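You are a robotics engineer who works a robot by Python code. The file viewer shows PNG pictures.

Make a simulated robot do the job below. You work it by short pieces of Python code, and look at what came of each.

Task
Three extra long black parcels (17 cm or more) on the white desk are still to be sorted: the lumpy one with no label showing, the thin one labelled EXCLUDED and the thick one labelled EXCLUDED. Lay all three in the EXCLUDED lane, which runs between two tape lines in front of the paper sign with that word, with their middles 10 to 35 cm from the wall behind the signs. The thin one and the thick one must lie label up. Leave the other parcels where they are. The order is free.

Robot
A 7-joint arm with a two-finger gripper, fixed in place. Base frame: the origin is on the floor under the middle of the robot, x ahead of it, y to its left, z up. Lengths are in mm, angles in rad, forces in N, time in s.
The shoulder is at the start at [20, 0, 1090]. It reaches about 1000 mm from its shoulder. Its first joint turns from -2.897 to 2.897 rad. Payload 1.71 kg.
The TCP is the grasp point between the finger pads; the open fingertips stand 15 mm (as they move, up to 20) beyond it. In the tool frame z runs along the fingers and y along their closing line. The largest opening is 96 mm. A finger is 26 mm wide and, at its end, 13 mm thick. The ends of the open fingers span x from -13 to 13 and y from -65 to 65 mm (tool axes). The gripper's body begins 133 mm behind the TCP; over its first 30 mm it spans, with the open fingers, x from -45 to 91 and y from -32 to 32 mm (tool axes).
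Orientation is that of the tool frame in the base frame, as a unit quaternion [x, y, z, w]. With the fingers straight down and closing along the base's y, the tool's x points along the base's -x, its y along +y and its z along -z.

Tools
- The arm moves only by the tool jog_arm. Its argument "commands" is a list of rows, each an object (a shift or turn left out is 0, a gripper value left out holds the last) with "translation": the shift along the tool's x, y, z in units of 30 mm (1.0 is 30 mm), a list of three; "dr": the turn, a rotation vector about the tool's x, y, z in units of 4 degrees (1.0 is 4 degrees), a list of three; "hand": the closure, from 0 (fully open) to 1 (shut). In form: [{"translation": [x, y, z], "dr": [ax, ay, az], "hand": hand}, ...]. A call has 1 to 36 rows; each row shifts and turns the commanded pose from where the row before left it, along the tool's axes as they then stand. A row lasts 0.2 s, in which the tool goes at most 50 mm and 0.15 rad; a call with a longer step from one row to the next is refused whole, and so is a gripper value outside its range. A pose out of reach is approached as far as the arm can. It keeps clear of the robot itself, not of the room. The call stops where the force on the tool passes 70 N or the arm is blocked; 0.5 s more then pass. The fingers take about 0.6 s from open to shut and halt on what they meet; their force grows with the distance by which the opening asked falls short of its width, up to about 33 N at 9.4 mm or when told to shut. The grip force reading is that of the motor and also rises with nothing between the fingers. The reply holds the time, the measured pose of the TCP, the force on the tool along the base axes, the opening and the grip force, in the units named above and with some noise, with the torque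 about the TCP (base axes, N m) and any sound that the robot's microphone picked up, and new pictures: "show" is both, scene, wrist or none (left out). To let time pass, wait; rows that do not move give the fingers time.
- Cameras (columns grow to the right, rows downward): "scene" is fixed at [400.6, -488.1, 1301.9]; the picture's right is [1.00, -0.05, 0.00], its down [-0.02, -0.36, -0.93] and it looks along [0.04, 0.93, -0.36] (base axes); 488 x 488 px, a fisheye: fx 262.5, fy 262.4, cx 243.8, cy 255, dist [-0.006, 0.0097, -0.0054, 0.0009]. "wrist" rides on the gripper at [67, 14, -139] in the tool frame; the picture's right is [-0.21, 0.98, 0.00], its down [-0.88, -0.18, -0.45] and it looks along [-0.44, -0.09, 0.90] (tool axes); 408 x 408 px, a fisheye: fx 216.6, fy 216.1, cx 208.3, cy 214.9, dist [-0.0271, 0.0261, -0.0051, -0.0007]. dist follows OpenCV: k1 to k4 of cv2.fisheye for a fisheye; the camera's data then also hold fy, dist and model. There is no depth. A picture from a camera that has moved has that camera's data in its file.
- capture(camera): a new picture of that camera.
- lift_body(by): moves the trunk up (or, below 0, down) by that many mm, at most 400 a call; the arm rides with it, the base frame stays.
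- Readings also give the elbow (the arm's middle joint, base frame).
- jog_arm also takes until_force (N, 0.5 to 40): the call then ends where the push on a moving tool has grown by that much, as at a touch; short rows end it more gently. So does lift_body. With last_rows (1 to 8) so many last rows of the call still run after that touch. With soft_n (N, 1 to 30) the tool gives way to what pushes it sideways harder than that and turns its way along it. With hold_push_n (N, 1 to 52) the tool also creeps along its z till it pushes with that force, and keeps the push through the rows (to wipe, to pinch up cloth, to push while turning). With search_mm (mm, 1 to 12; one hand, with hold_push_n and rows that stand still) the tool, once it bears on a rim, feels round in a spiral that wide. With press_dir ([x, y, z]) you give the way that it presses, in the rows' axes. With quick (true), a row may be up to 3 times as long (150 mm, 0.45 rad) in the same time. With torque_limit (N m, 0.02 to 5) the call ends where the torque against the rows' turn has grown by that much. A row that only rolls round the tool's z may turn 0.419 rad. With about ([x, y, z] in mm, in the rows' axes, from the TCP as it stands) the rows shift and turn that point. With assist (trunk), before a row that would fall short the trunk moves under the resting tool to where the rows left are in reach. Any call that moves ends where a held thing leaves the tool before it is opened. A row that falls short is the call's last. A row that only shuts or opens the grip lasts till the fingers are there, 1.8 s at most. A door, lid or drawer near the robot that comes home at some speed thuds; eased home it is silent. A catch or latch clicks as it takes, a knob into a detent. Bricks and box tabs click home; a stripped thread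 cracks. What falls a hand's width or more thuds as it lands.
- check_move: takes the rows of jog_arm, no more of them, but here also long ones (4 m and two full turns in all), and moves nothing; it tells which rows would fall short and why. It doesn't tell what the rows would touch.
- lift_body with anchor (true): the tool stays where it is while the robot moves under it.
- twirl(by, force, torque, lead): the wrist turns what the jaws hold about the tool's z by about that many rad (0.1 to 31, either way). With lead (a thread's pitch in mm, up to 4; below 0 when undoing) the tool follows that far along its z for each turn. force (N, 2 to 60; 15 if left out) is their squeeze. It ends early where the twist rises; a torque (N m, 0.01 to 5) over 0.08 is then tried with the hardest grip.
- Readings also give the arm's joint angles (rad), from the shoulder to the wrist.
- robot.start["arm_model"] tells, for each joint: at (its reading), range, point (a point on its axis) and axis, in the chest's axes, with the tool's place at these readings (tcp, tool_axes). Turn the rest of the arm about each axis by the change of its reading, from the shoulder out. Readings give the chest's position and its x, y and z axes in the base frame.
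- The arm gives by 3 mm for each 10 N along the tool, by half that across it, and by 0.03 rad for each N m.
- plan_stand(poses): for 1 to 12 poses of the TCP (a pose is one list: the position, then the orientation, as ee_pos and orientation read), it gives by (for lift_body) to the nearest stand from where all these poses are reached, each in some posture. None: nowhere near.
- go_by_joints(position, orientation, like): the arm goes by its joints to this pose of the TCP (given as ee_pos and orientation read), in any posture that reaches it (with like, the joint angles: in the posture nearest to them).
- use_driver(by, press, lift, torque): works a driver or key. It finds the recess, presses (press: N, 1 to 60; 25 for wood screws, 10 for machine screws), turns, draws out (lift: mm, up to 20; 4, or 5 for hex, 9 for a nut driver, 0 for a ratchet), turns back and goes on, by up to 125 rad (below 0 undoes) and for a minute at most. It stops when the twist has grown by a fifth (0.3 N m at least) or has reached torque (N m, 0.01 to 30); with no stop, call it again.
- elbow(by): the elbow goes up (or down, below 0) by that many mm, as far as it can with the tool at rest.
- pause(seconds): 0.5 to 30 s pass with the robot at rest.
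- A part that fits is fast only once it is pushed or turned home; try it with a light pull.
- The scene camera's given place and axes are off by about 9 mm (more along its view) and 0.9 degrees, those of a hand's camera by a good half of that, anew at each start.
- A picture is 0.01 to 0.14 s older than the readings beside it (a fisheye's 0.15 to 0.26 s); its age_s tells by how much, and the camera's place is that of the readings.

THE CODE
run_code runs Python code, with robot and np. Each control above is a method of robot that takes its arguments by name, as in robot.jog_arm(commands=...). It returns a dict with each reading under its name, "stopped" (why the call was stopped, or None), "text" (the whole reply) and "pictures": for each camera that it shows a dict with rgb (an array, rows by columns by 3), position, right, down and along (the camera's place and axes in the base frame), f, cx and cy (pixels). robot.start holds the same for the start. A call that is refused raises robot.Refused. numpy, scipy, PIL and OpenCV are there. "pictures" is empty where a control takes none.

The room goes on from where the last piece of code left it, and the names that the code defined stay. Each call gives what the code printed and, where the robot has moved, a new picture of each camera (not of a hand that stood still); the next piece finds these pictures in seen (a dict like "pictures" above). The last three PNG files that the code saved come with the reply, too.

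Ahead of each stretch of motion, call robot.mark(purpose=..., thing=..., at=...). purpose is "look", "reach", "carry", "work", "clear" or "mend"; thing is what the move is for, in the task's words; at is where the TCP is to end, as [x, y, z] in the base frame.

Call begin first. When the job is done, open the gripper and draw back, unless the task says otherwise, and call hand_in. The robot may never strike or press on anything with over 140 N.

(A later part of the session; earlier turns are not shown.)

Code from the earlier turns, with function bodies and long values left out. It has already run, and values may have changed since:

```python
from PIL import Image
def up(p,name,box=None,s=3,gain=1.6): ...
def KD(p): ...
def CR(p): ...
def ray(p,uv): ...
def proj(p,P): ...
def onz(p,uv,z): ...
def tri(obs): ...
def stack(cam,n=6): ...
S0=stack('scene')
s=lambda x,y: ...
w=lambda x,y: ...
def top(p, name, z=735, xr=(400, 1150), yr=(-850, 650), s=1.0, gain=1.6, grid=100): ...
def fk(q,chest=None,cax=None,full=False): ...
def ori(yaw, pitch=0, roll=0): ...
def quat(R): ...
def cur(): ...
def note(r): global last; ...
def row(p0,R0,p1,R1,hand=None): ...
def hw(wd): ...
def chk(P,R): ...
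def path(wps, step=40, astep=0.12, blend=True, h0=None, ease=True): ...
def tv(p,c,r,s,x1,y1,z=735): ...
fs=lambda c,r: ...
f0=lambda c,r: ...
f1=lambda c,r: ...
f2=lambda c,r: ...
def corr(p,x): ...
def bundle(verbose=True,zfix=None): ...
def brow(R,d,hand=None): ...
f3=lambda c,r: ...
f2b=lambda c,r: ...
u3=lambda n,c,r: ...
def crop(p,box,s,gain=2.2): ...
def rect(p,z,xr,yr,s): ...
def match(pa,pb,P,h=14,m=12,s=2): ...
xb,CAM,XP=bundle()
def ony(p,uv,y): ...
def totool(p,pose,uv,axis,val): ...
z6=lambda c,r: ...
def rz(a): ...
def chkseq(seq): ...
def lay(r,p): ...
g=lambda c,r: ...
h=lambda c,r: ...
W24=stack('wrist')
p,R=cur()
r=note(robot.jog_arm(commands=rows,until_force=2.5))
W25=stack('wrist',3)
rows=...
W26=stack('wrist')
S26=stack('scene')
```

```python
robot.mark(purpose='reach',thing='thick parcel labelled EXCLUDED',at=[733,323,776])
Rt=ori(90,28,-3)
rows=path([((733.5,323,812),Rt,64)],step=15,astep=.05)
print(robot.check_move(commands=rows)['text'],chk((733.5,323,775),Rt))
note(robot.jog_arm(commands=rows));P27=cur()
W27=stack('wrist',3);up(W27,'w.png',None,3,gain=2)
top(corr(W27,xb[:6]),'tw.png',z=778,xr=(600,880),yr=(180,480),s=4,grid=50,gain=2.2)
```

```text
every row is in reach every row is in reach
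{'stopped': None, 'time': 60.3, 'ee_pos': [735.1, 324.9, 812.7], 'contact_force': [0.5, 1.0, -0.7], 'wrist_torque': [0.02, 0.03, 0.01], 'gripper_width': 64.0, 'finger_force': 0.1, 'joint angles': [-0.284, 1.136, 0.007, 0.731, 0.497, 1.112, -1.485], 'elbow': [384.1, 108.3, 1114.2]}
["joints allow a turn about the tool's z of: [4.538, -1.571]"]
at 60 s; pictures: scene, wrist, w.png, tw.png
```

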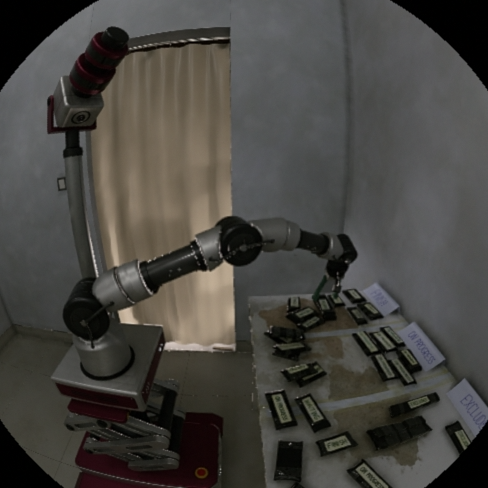

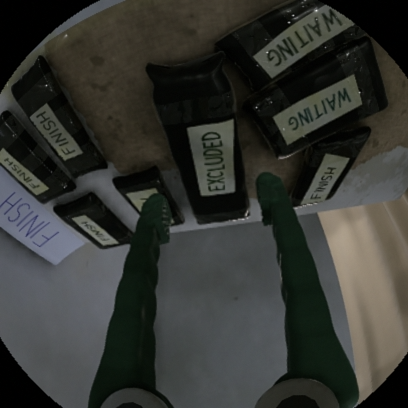

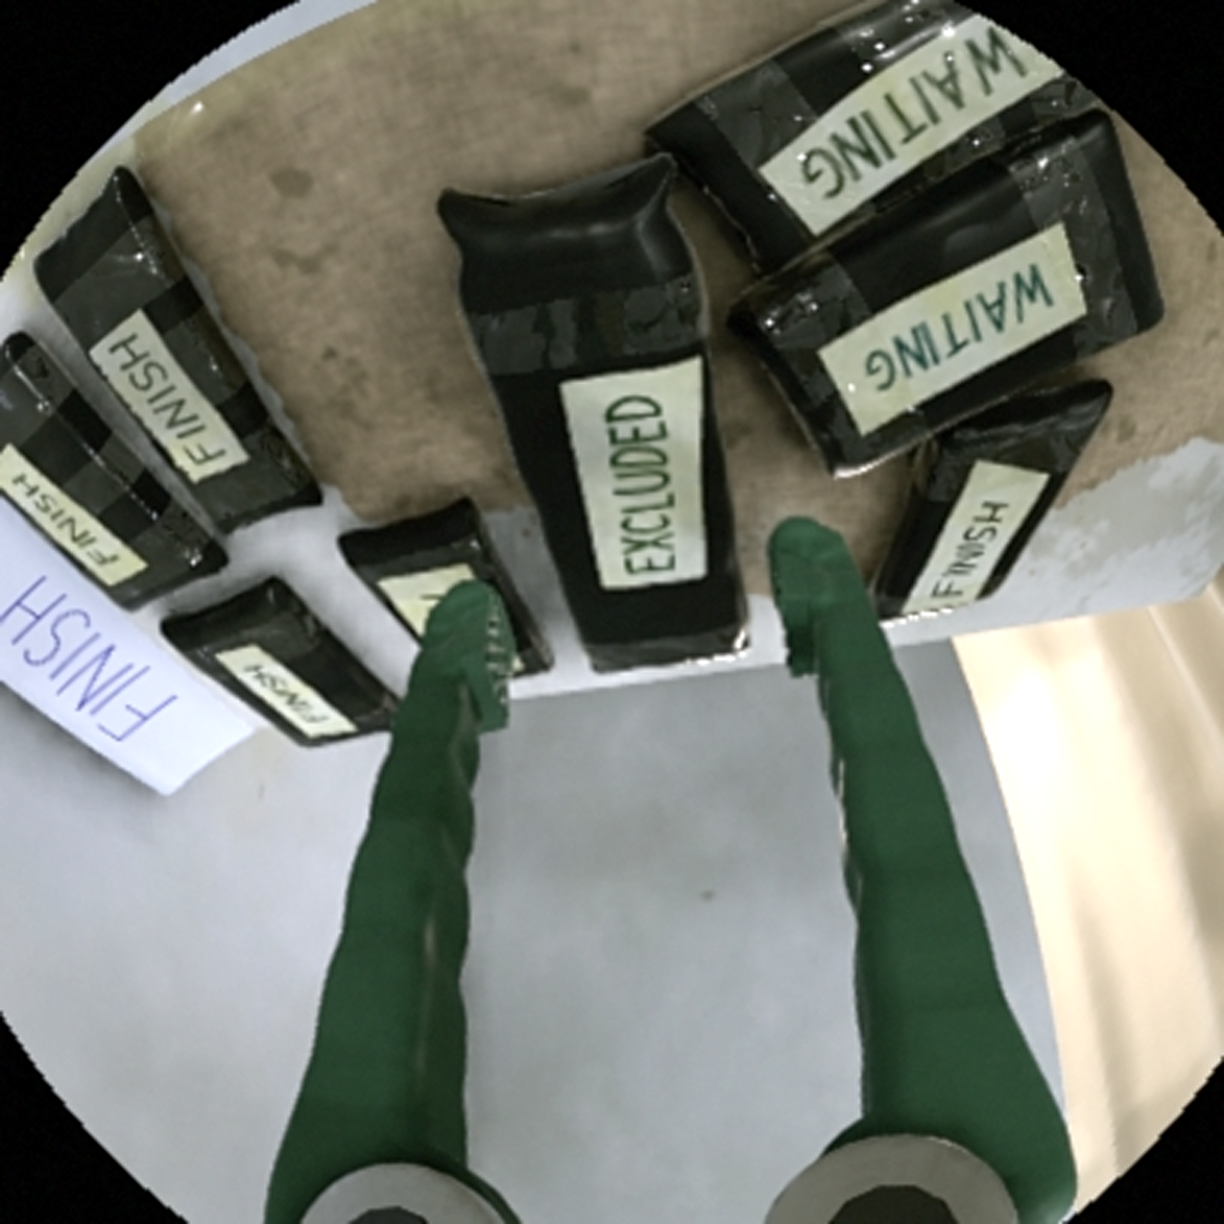

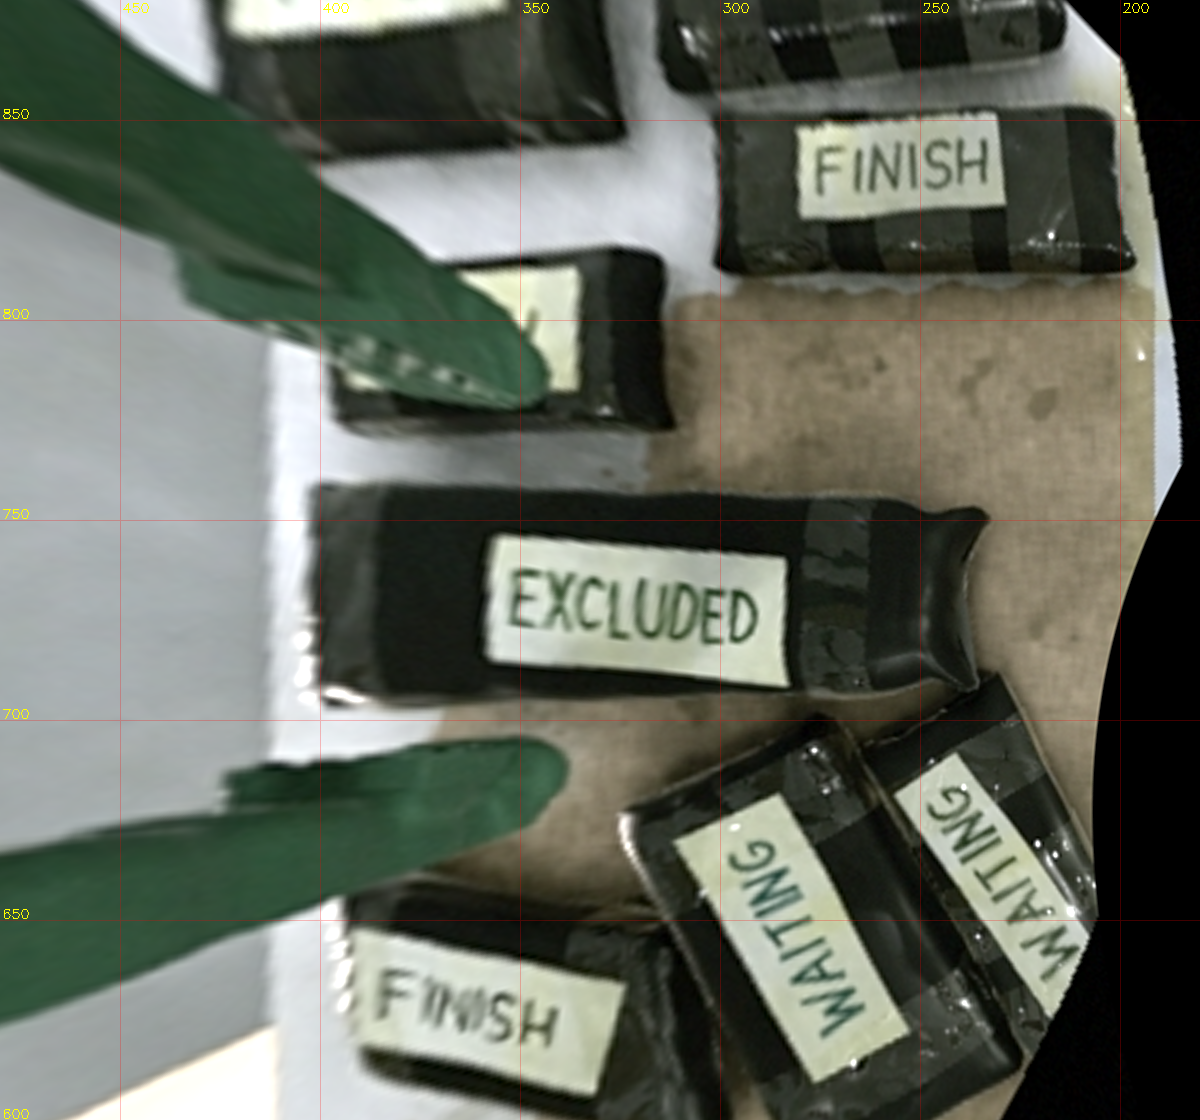

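```python
p,R=cur();d=np.array([733,323,775])-p
rows=[brow(R,[d[0]/2,d[1]/2,d[2]/8])]*2+[brow(R,[0,0,d[2]/8])]*6
note(robot.jog_arm(commands=rows,until_force=2.5));P28=cur()
W28=stack('wrist',3);up(W28,'w.png',None,3,gain=2)
```

```text
{'stopped': None, 'time': 62.2, 'ee_pos': [735.4, 322.8, 774.9], 'contact_force': [0.6, -0.6, 0.2], 'wrist_torque': [0.01, 0.01, -0.05], 'gripper_width': 64.0, 'finger_force': 0.0, 'joint angles': [-0.278, 1.173, 0.023, 0.764, 0.501, 1.049, -1.52], 'elbow': [389.1, 109.1, 1099.0]}
["joints allow a turn about the tool's z of: [4.538, -1.571]"]
at 62 s; pictures: scene, wrist, w.png
```

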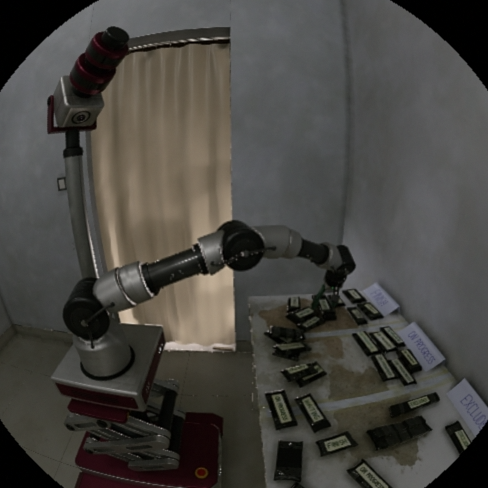

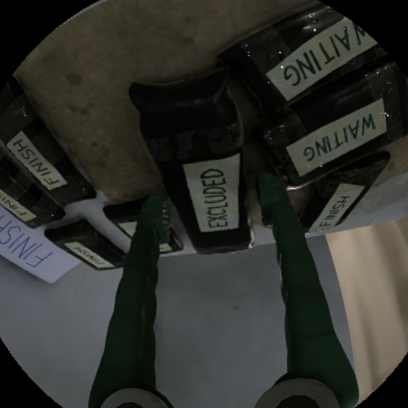

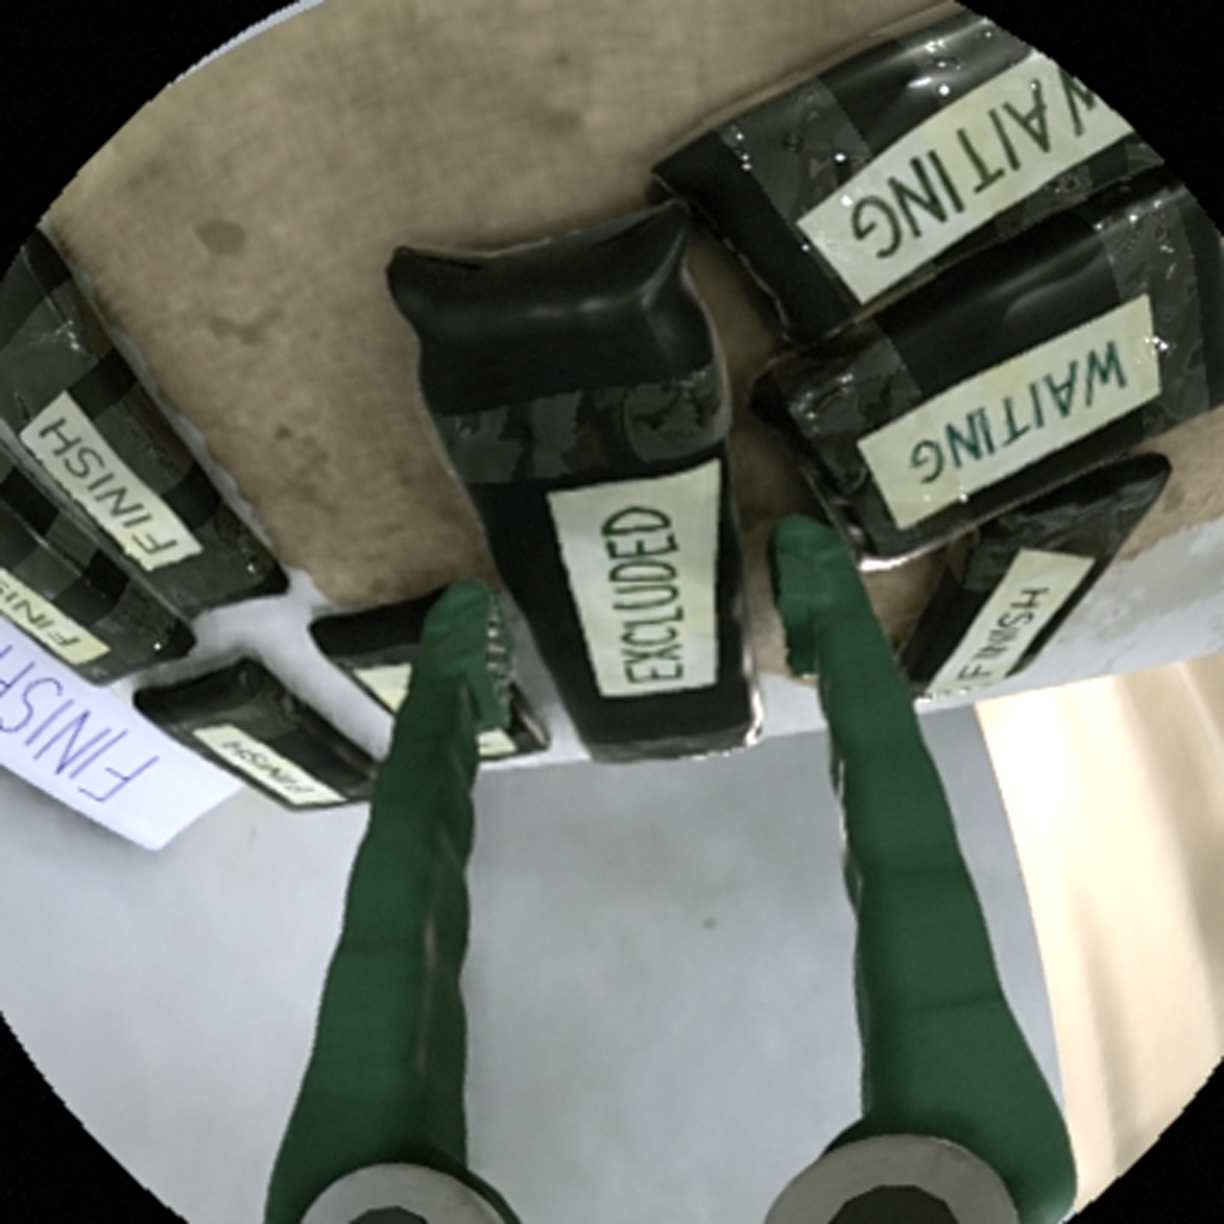

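```python
r=note(robot.jog_arm(commands=[{'hand':hw(45.5)},{}]));P29=cur()
W29=stack('wrist',3);W30=W29
if r['finger_force']>9 and r['gripper_width']>47:
    robot.mark(purpose='carry',thing='thick parcel labelled EXCLUDED',at=[790,-343,775])
    p,R=cur()
    note(robot.jog_arm(commands=[brow(R,[0,0,5]),brow(R,[0,0,12]),brow(R,[0,0,12])]))
    W30=stack('wrist',3)
Image.fromarray(np.hstack([crop(q,(115,55,295,270),4,2.8) for q in(W29,W30)])).save('b.png')
```

```text
{'stopped': None, 'time': 63.0, 'ee_pos': [735.7, 322.7, 775.3], 'contact_force': [-0.9, 0.1, 0.5], 'wrist_torque': [-0.01, -0.03, 0.0], 'gripper_width': 53.1, 'finger_force': 22.1, 'joint angles': [-0.279, 1.176, 0.023, 0.757, 0.499, 1.054, -1.518], 'elbow': [393.0, 108.7, 1100.7]}
['mean force: [0.12, -0.09, 0.76]', "joints allow a turn about the tool's z of: [4.538, -1.571]"]
{'stopped': None, 'time': 64.1, 'ee_pos': [734.6, 322.3, 804.6], 'contact_force': [0.1, -0.4, -1.3], 'wrist_torque': [0.06, 0.02, 0.01], 'gripper_width': 53.1, 'finger_force': 21.2, 'joint angles': [-0.297, 1.138, -0.033, 0.754, 0.543, 1.103, -1.513], 'elbow': [384.5, 113.2, 1114.3]}
["joints allow a turn about the tool's z of: [4.538, -1.571]"]
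at 64 s; pictures: scene, wrist, b.png
```

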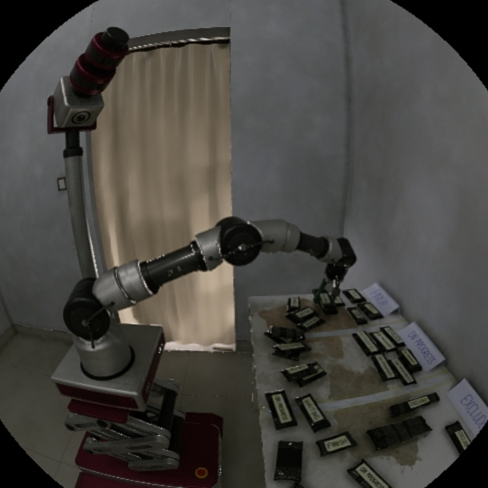

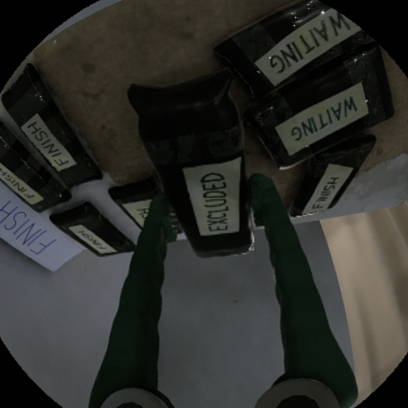

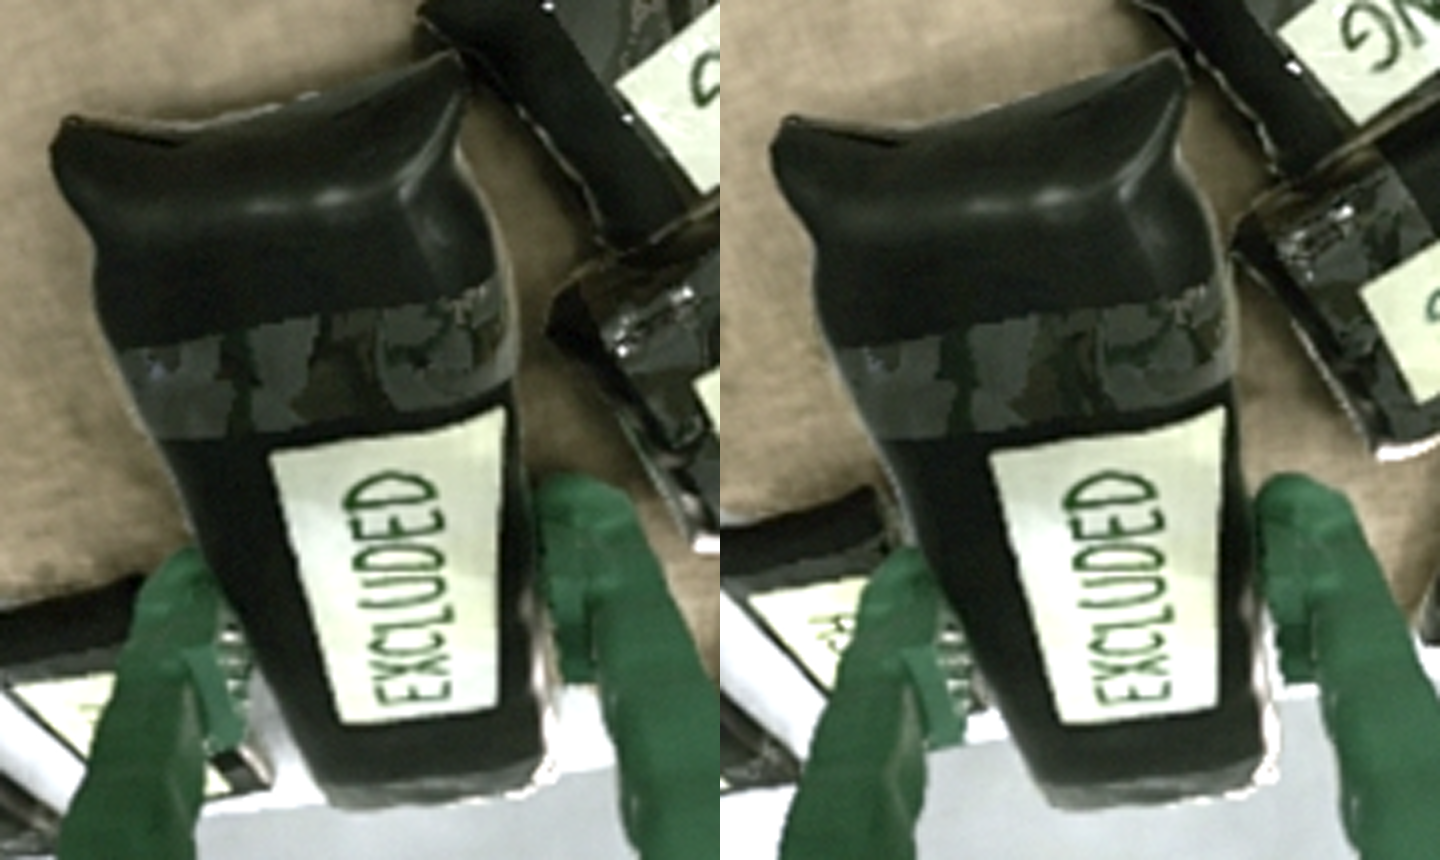

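```python
rows=path([((731,295,838),ori(87,28,-3)),((745,-20,842),ori(42,28,-3)),((786,-322,832),ori(-3,28,-3)),((790,-339,802),ori(-5,28,-3))],step=33,astep=.10)
print(len(rows),robot.check_move(commands=rows)['text'])
note(robot.jog_arm(commands=rows));P31=cur()
W31=stack('wrist');up(W31,'w.png',None,3,gain=1.8)
top(corr(W31,xb[:6]),'tw.png',z=758,xr=(560,1100),yr=(-520,-80),s=2.4,grid=50)
```

```text
23 every row is in reach
{'stopped': None, 'time': 69.1, 'ee_pos': [786.5, -339.4, 801.0], 'contact_force': [-0.6, -0.4, 0.4], 'wrist_torque': [0.01, 0.04, -0.01], 'gripper_width': 53.1, 'finger_force': 22.2, 'joint angles': [0.304, 1.133, -0.443, 0.85, 0.742, 0.789, -0.749], 'elbow': [378.3, -130.6, 1118.4]}
["joints allow a turn about the tool's z of: [3.84, -2.618]"]
at 69 s; pictures: scene, wrist, w.png, tw.png
```

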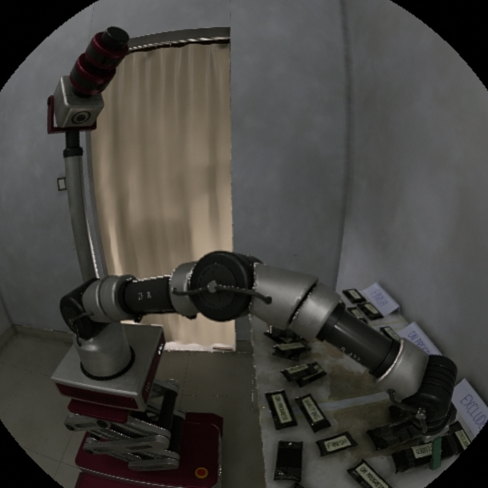

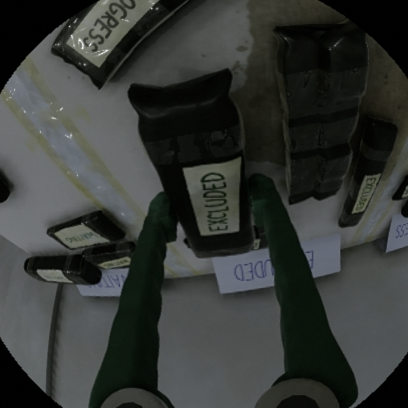

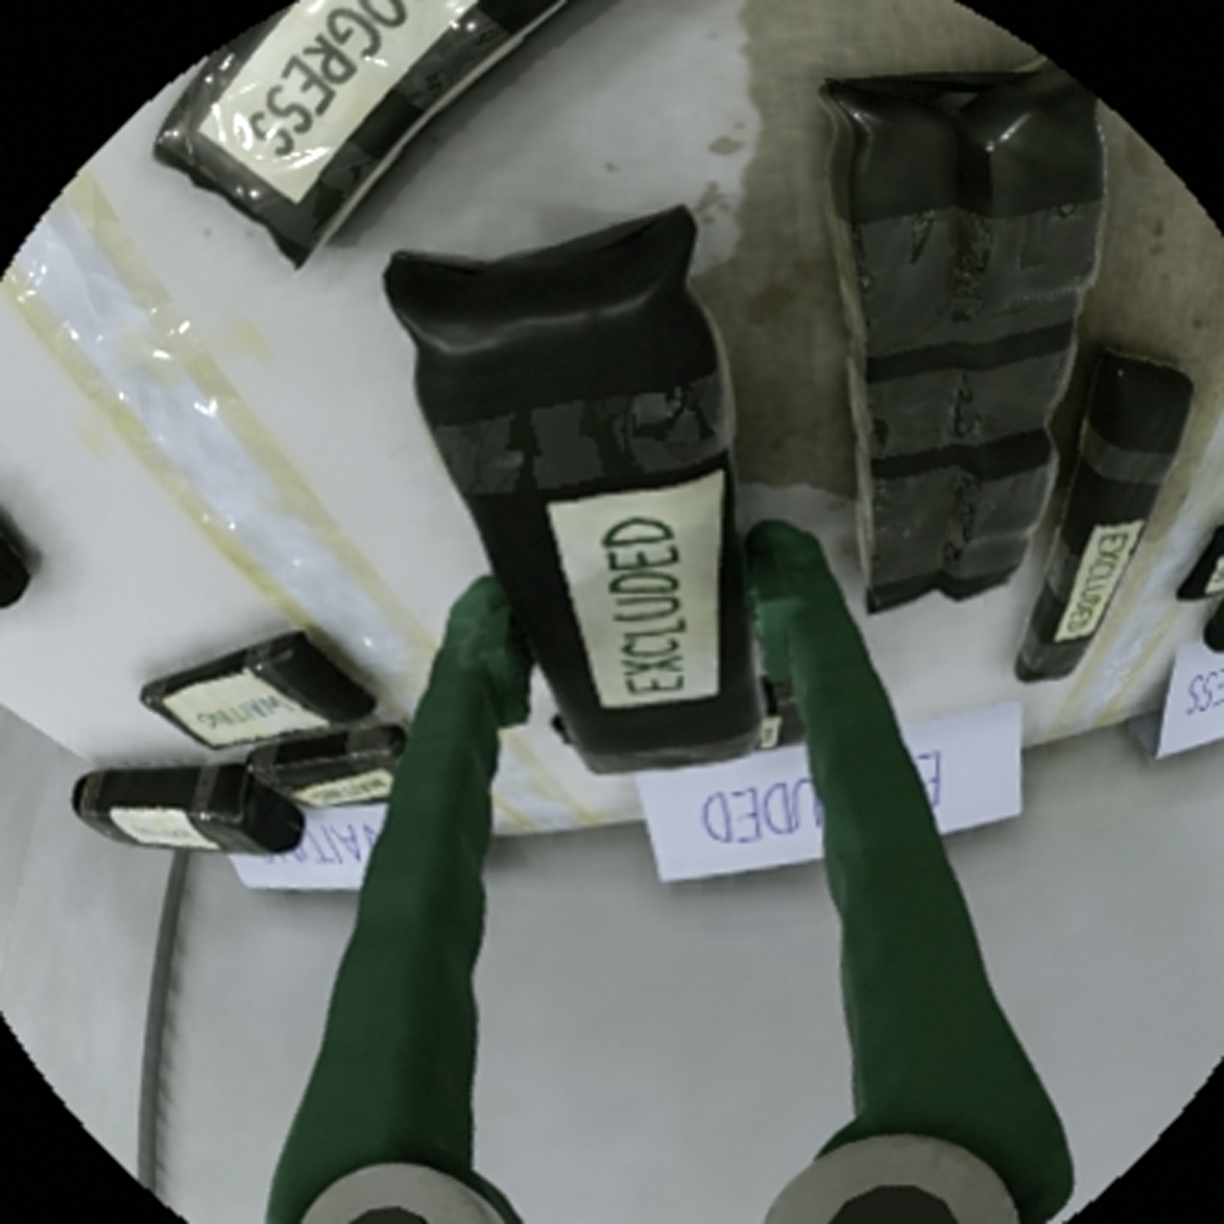

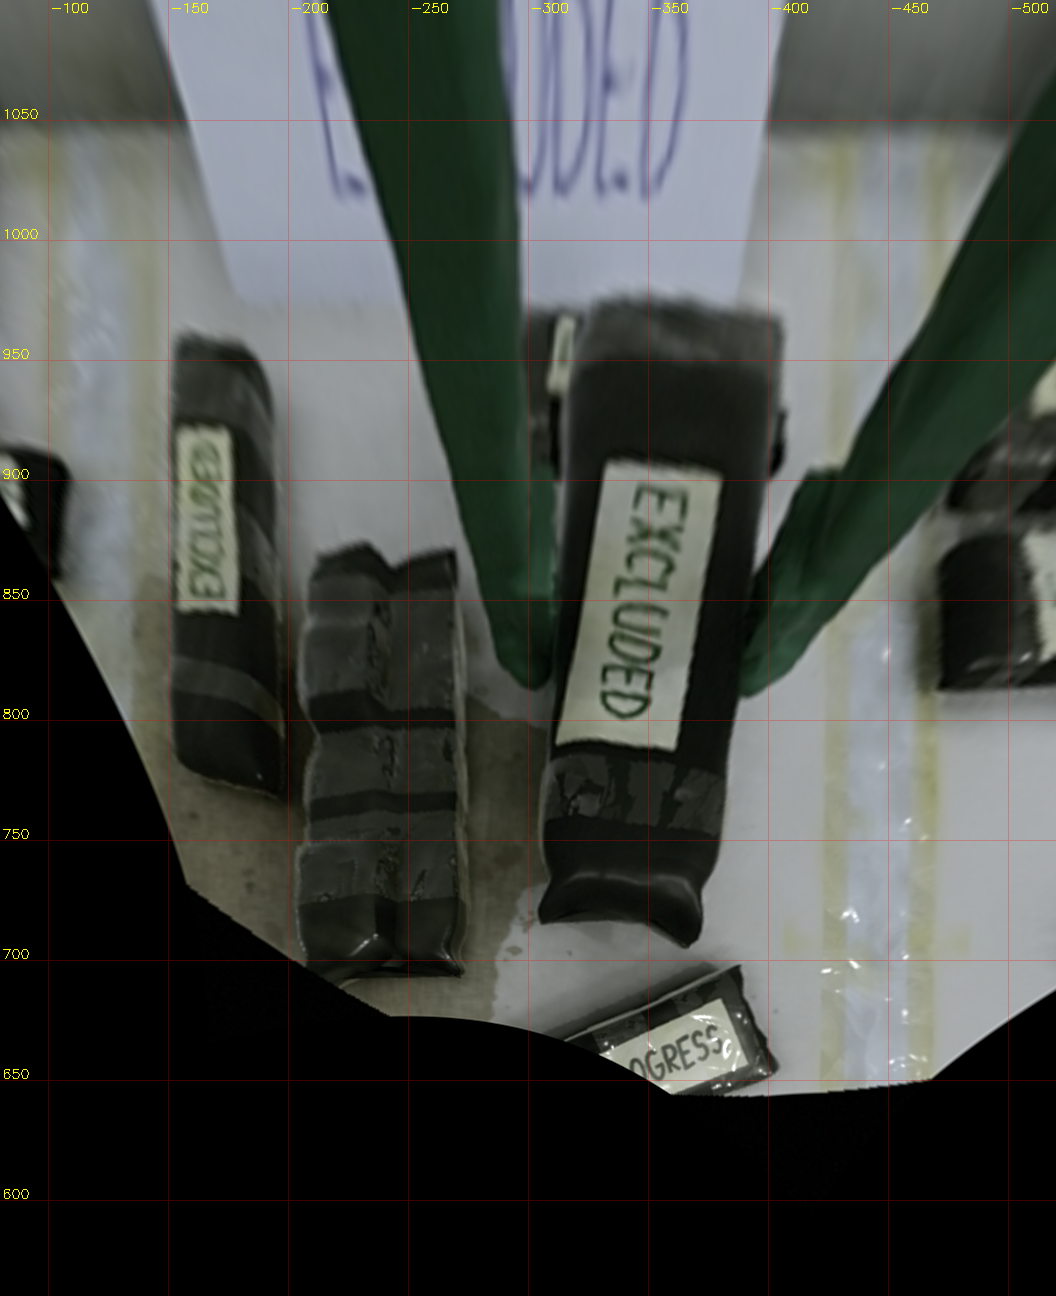

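```python
p,R=cur()
rows=[brow(R,[.5,0,-5])]*4+[brow(R,[0,0,-2.5])]*6
r=note(robot.jog_arm(commands=rows,until_force=2.5))
if r['stopped'] and r['ee_pos'][2]<780:
    robot.mark(purpose='clear',thing='thick parcel labelled EXCLUDED',at=[680,-290,900])
    note(robot.jog_arm(commands=[{'hand':hw(70)}]))
W32=stack('wrist',3);up(W32,'w.png',None,2,gain=1.8)
```

```text
{'stopped': "stopped in row 8: the force on the tool changed by as much as was asked; the commanded pose now lies on the row's line, as far along as the tool got", 'time': 71.2, 'ee_pos': [790.4, -338.6, 776.9], 'contact_force': [-0.2, 0.3, -0.7], 'wrist_torque': [0.03, 0.0, -0.01], 'gripper_width': 53.1, 'finger_force': 22.1, 'joint angles': [0.293, 1.178, -0.469, 0.831, 0.789, 0.775, -0.764], 'elbow': [384.9, -125.6, 1102.8]}
["joints allow a turn about the tool's z of: [3.84, -2.618]", "stopped in row 8: the force on the tool changed by as much as was asked; the commanded pose now lies on the row's line, as far along as the tool got"]
{'stopped': None, 'time': 71.9, 'ee_pos': [791.2, -339.1, 775.0], 'contact_force': [0.4, -0.6, 0.4], 'wrist_torque': [0.01, -0.01, 0.02], 'gripper_width': 69.6, 'finger_force': 0.1, 'joint angles': [0.295, 1.183, -0.473, 0.819, 0.785, 0.782, -0.757], 'elbow': [383.7, -129.3, 1095.6]}
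['mean force: [-0.15, 0.04, -0.43]', "joints allow a turn about the tool's z of: [3.84, -2.618]"]
at 72 s; pictures: scene, wrist, w.png
```

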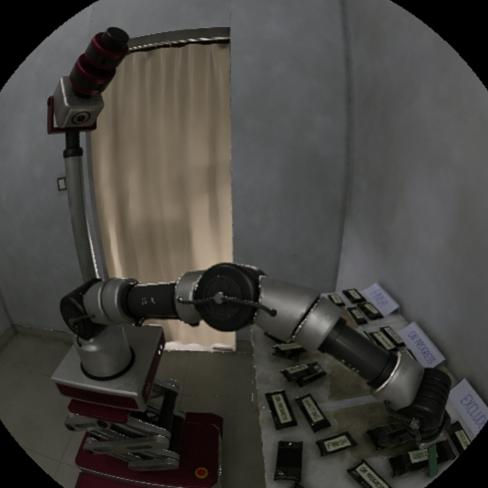

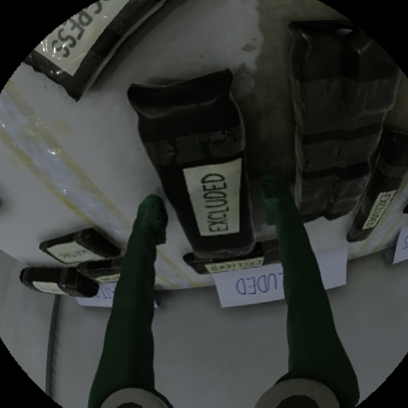

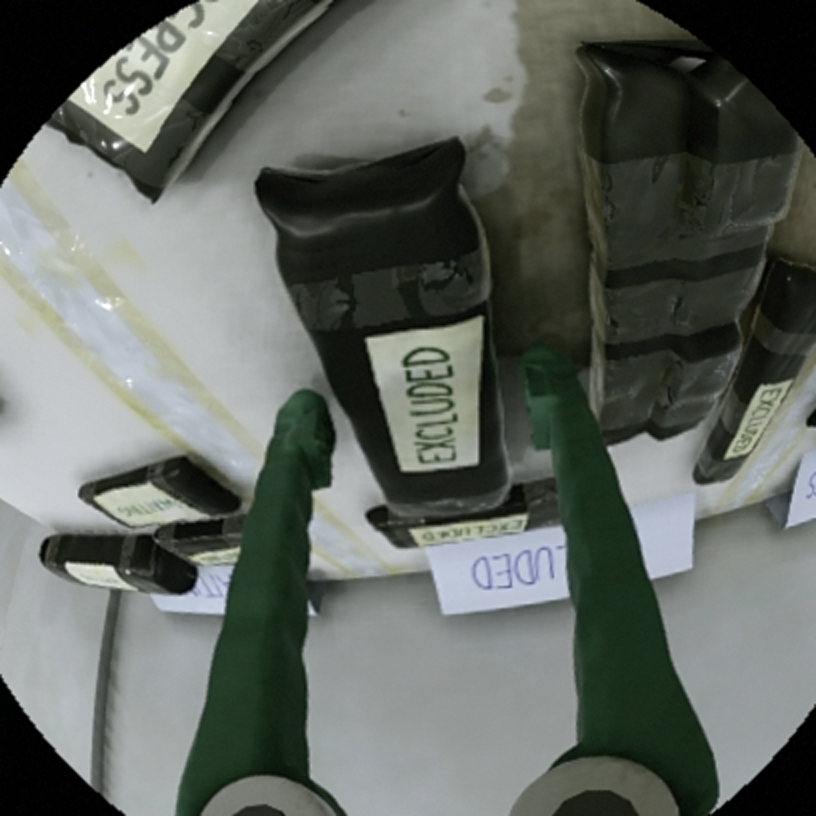

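```python
robot.mark(purpose='clear',thing='thick parcel labelled EXCLUDED',at=[600,-320,940])
rows=path([((780,-338,830),ori(-5,27,-3),70),((600,-320,940),ori(0,8),96)],step=35,astep=.10)
print(len(rows),robot.check_move(commands=rows)['text'])
note(robot.jog_arm(commands=rows))
W33=stack('wrist');S33=stack('scene')
top(corr(W33,xb[:6]),'tw.png',z=755,xr=(430,1100),yr=(-800,100),s=1.7,grid=50)
Image.fromarray(np.hstack([crop(q,(240,275,488,488),3,1.8) for q in(S0,S33)])).save('a.png')
top(corr(W33,xb[:6]),'tw2.png',z=765,xr=(430,1100),yr=(-200,500),s=1.7,grid=50)
```

```text
9 every row is in reach
{'stopped': None, 'time': 74.2, 'ee_pos': [599.7, -319.8, 941.3], 'contact_force': [0.0, 0.8, -0.1], 'wrist_torque': [-0.01, 0.02, 0.04], 'gripper_width': 93.5, 'finger_force': 0.1, 'joint angles': [0.23, 0.733, -0.609, 1.211, 0.539, 1.208, -0.859], 'elbow': [301.3, -88.1, 1255.7]}
["joints allow a turn about the tool's z of: [4.014, -2.793]"]
at 74 s; pictures: scene, wrist, tw.png, a.png, tw2.png
```

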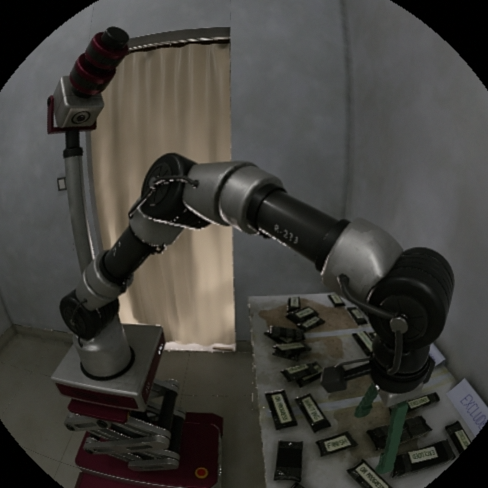

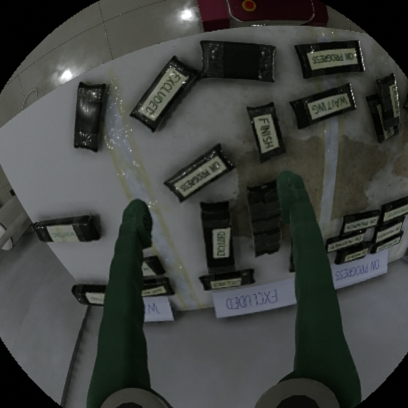

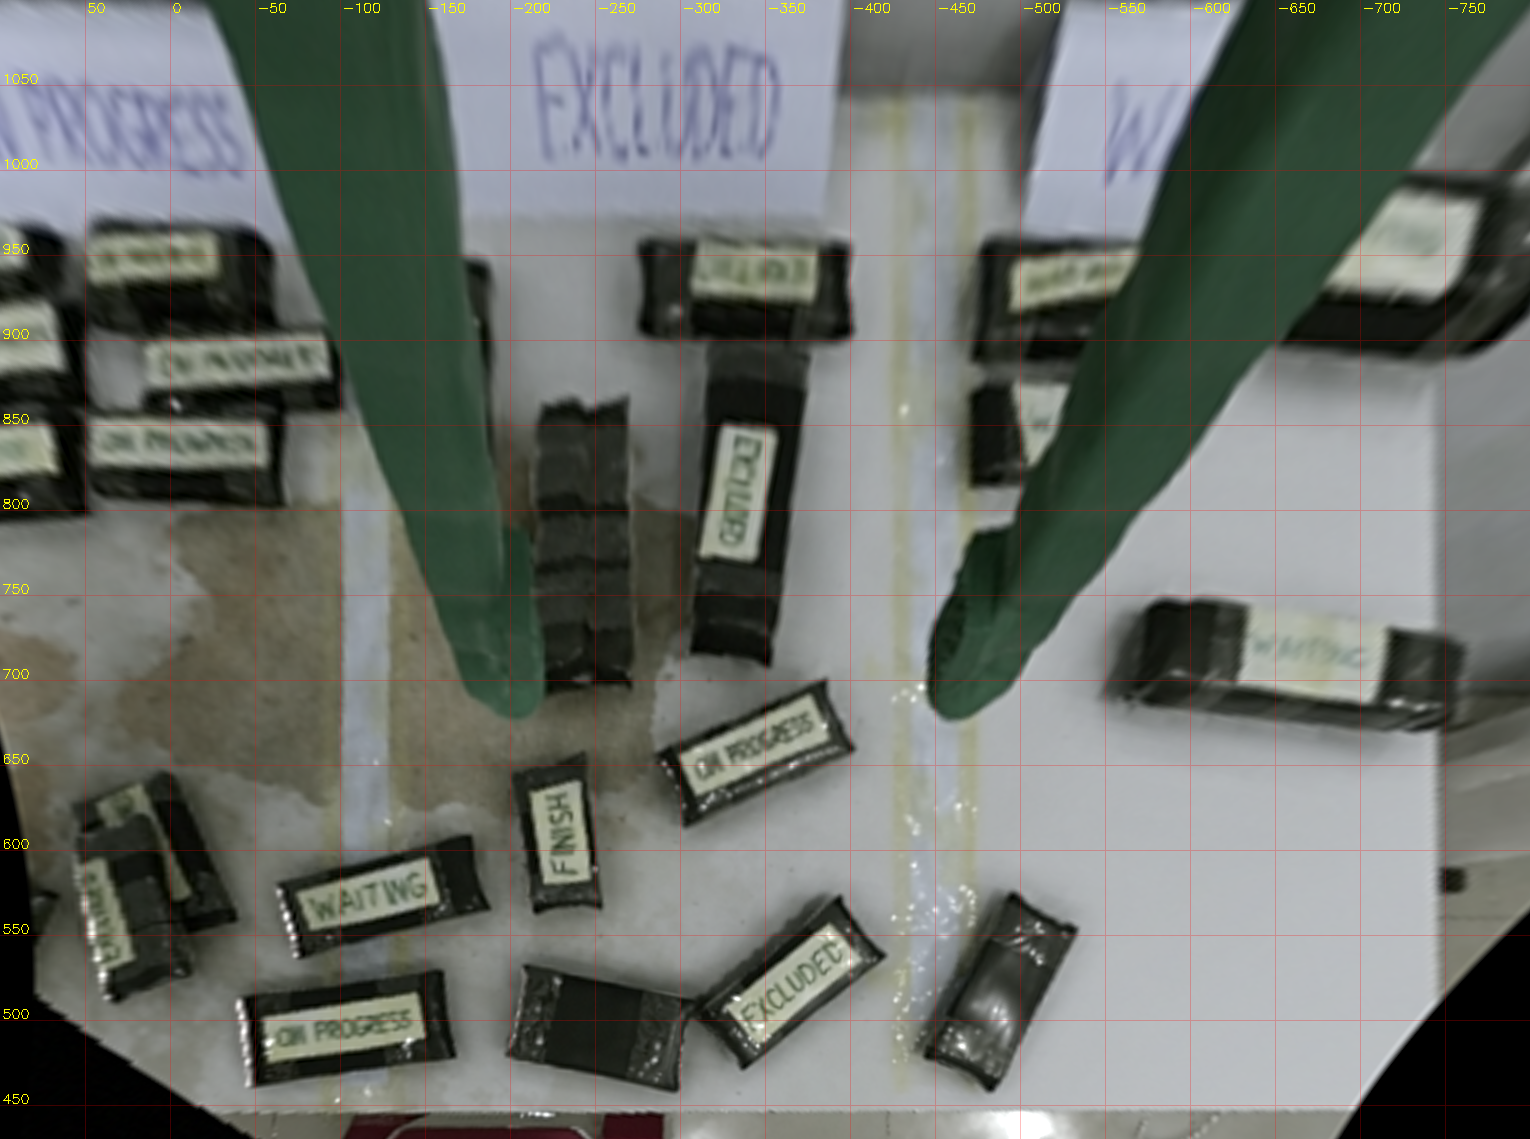

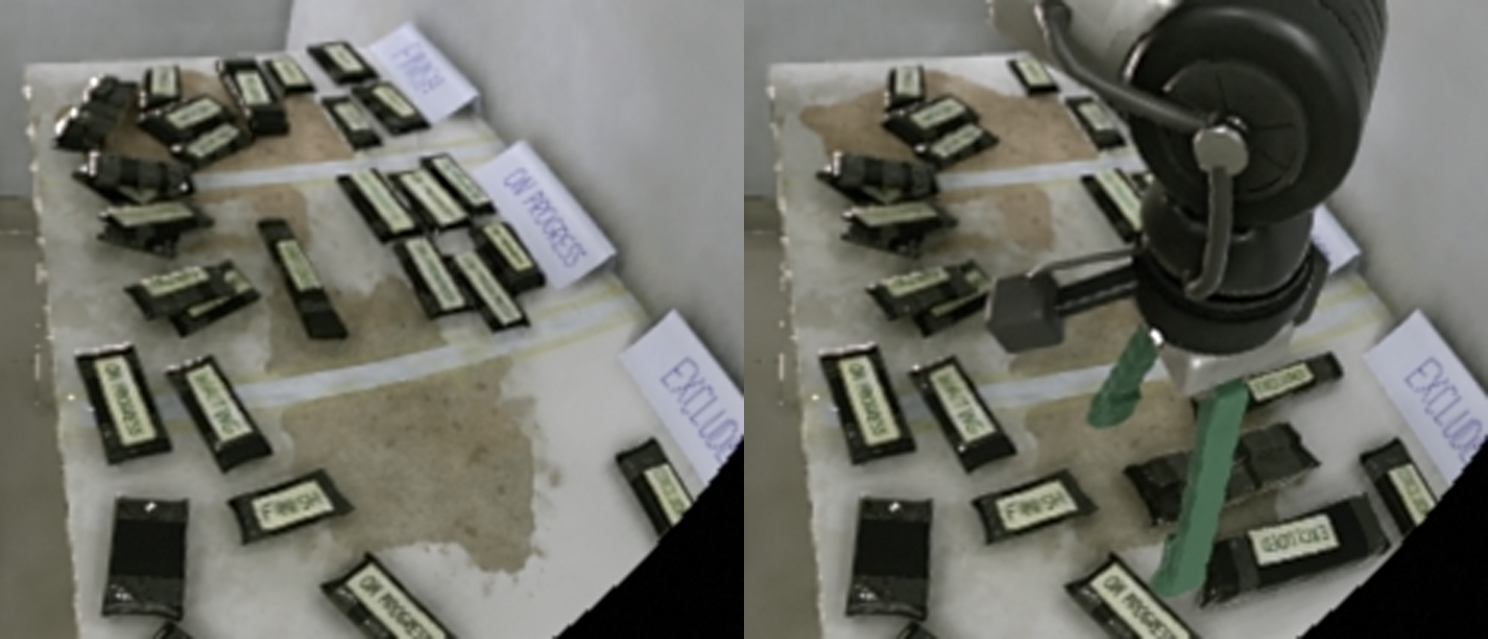

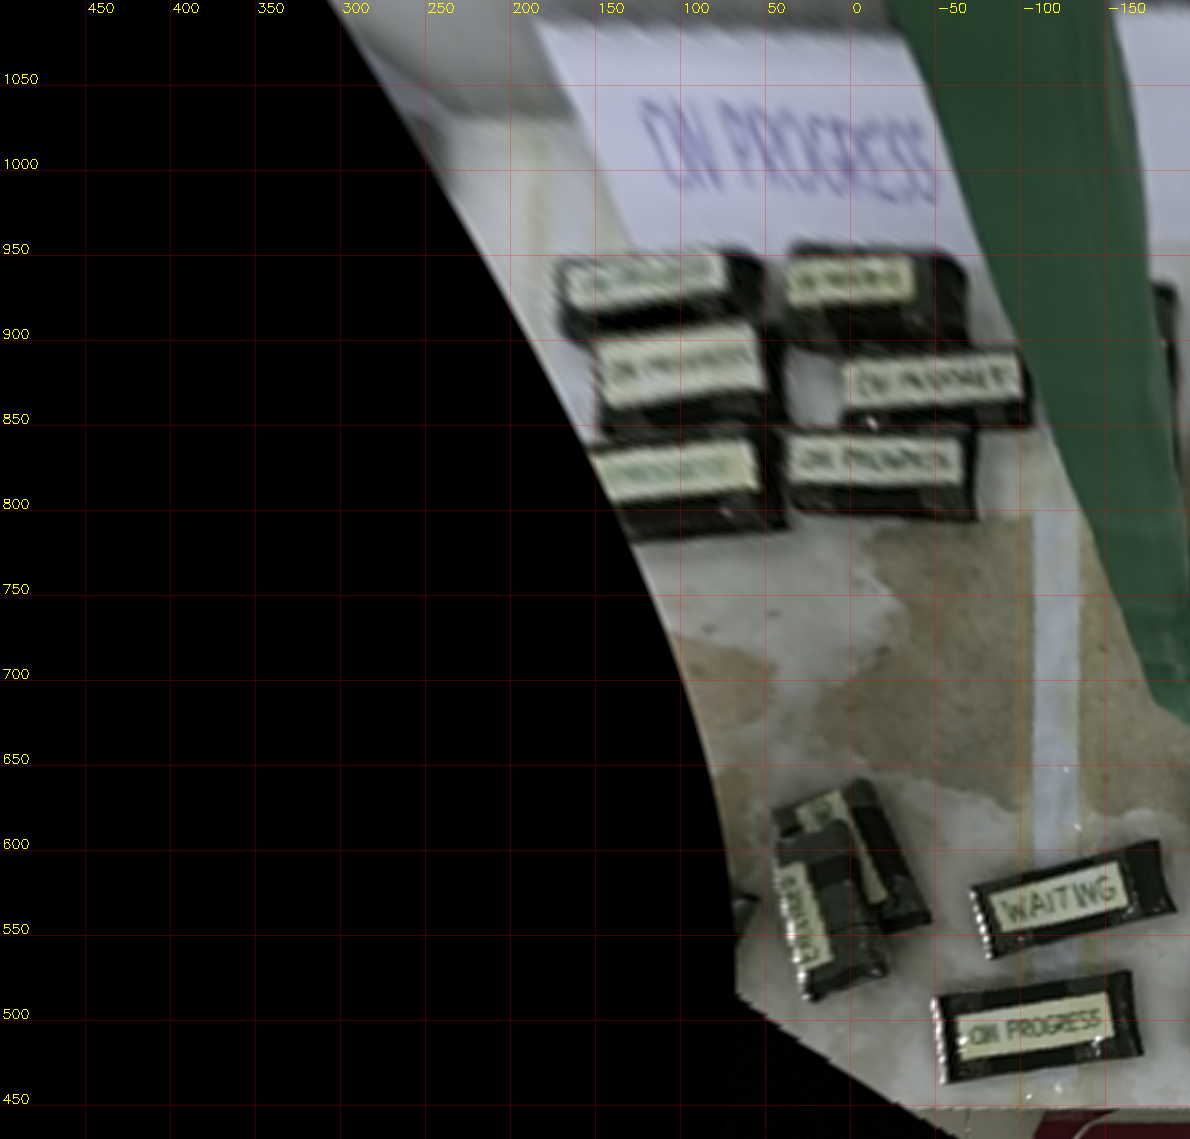

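Request:
hand_in()

```text
Handed in.
```

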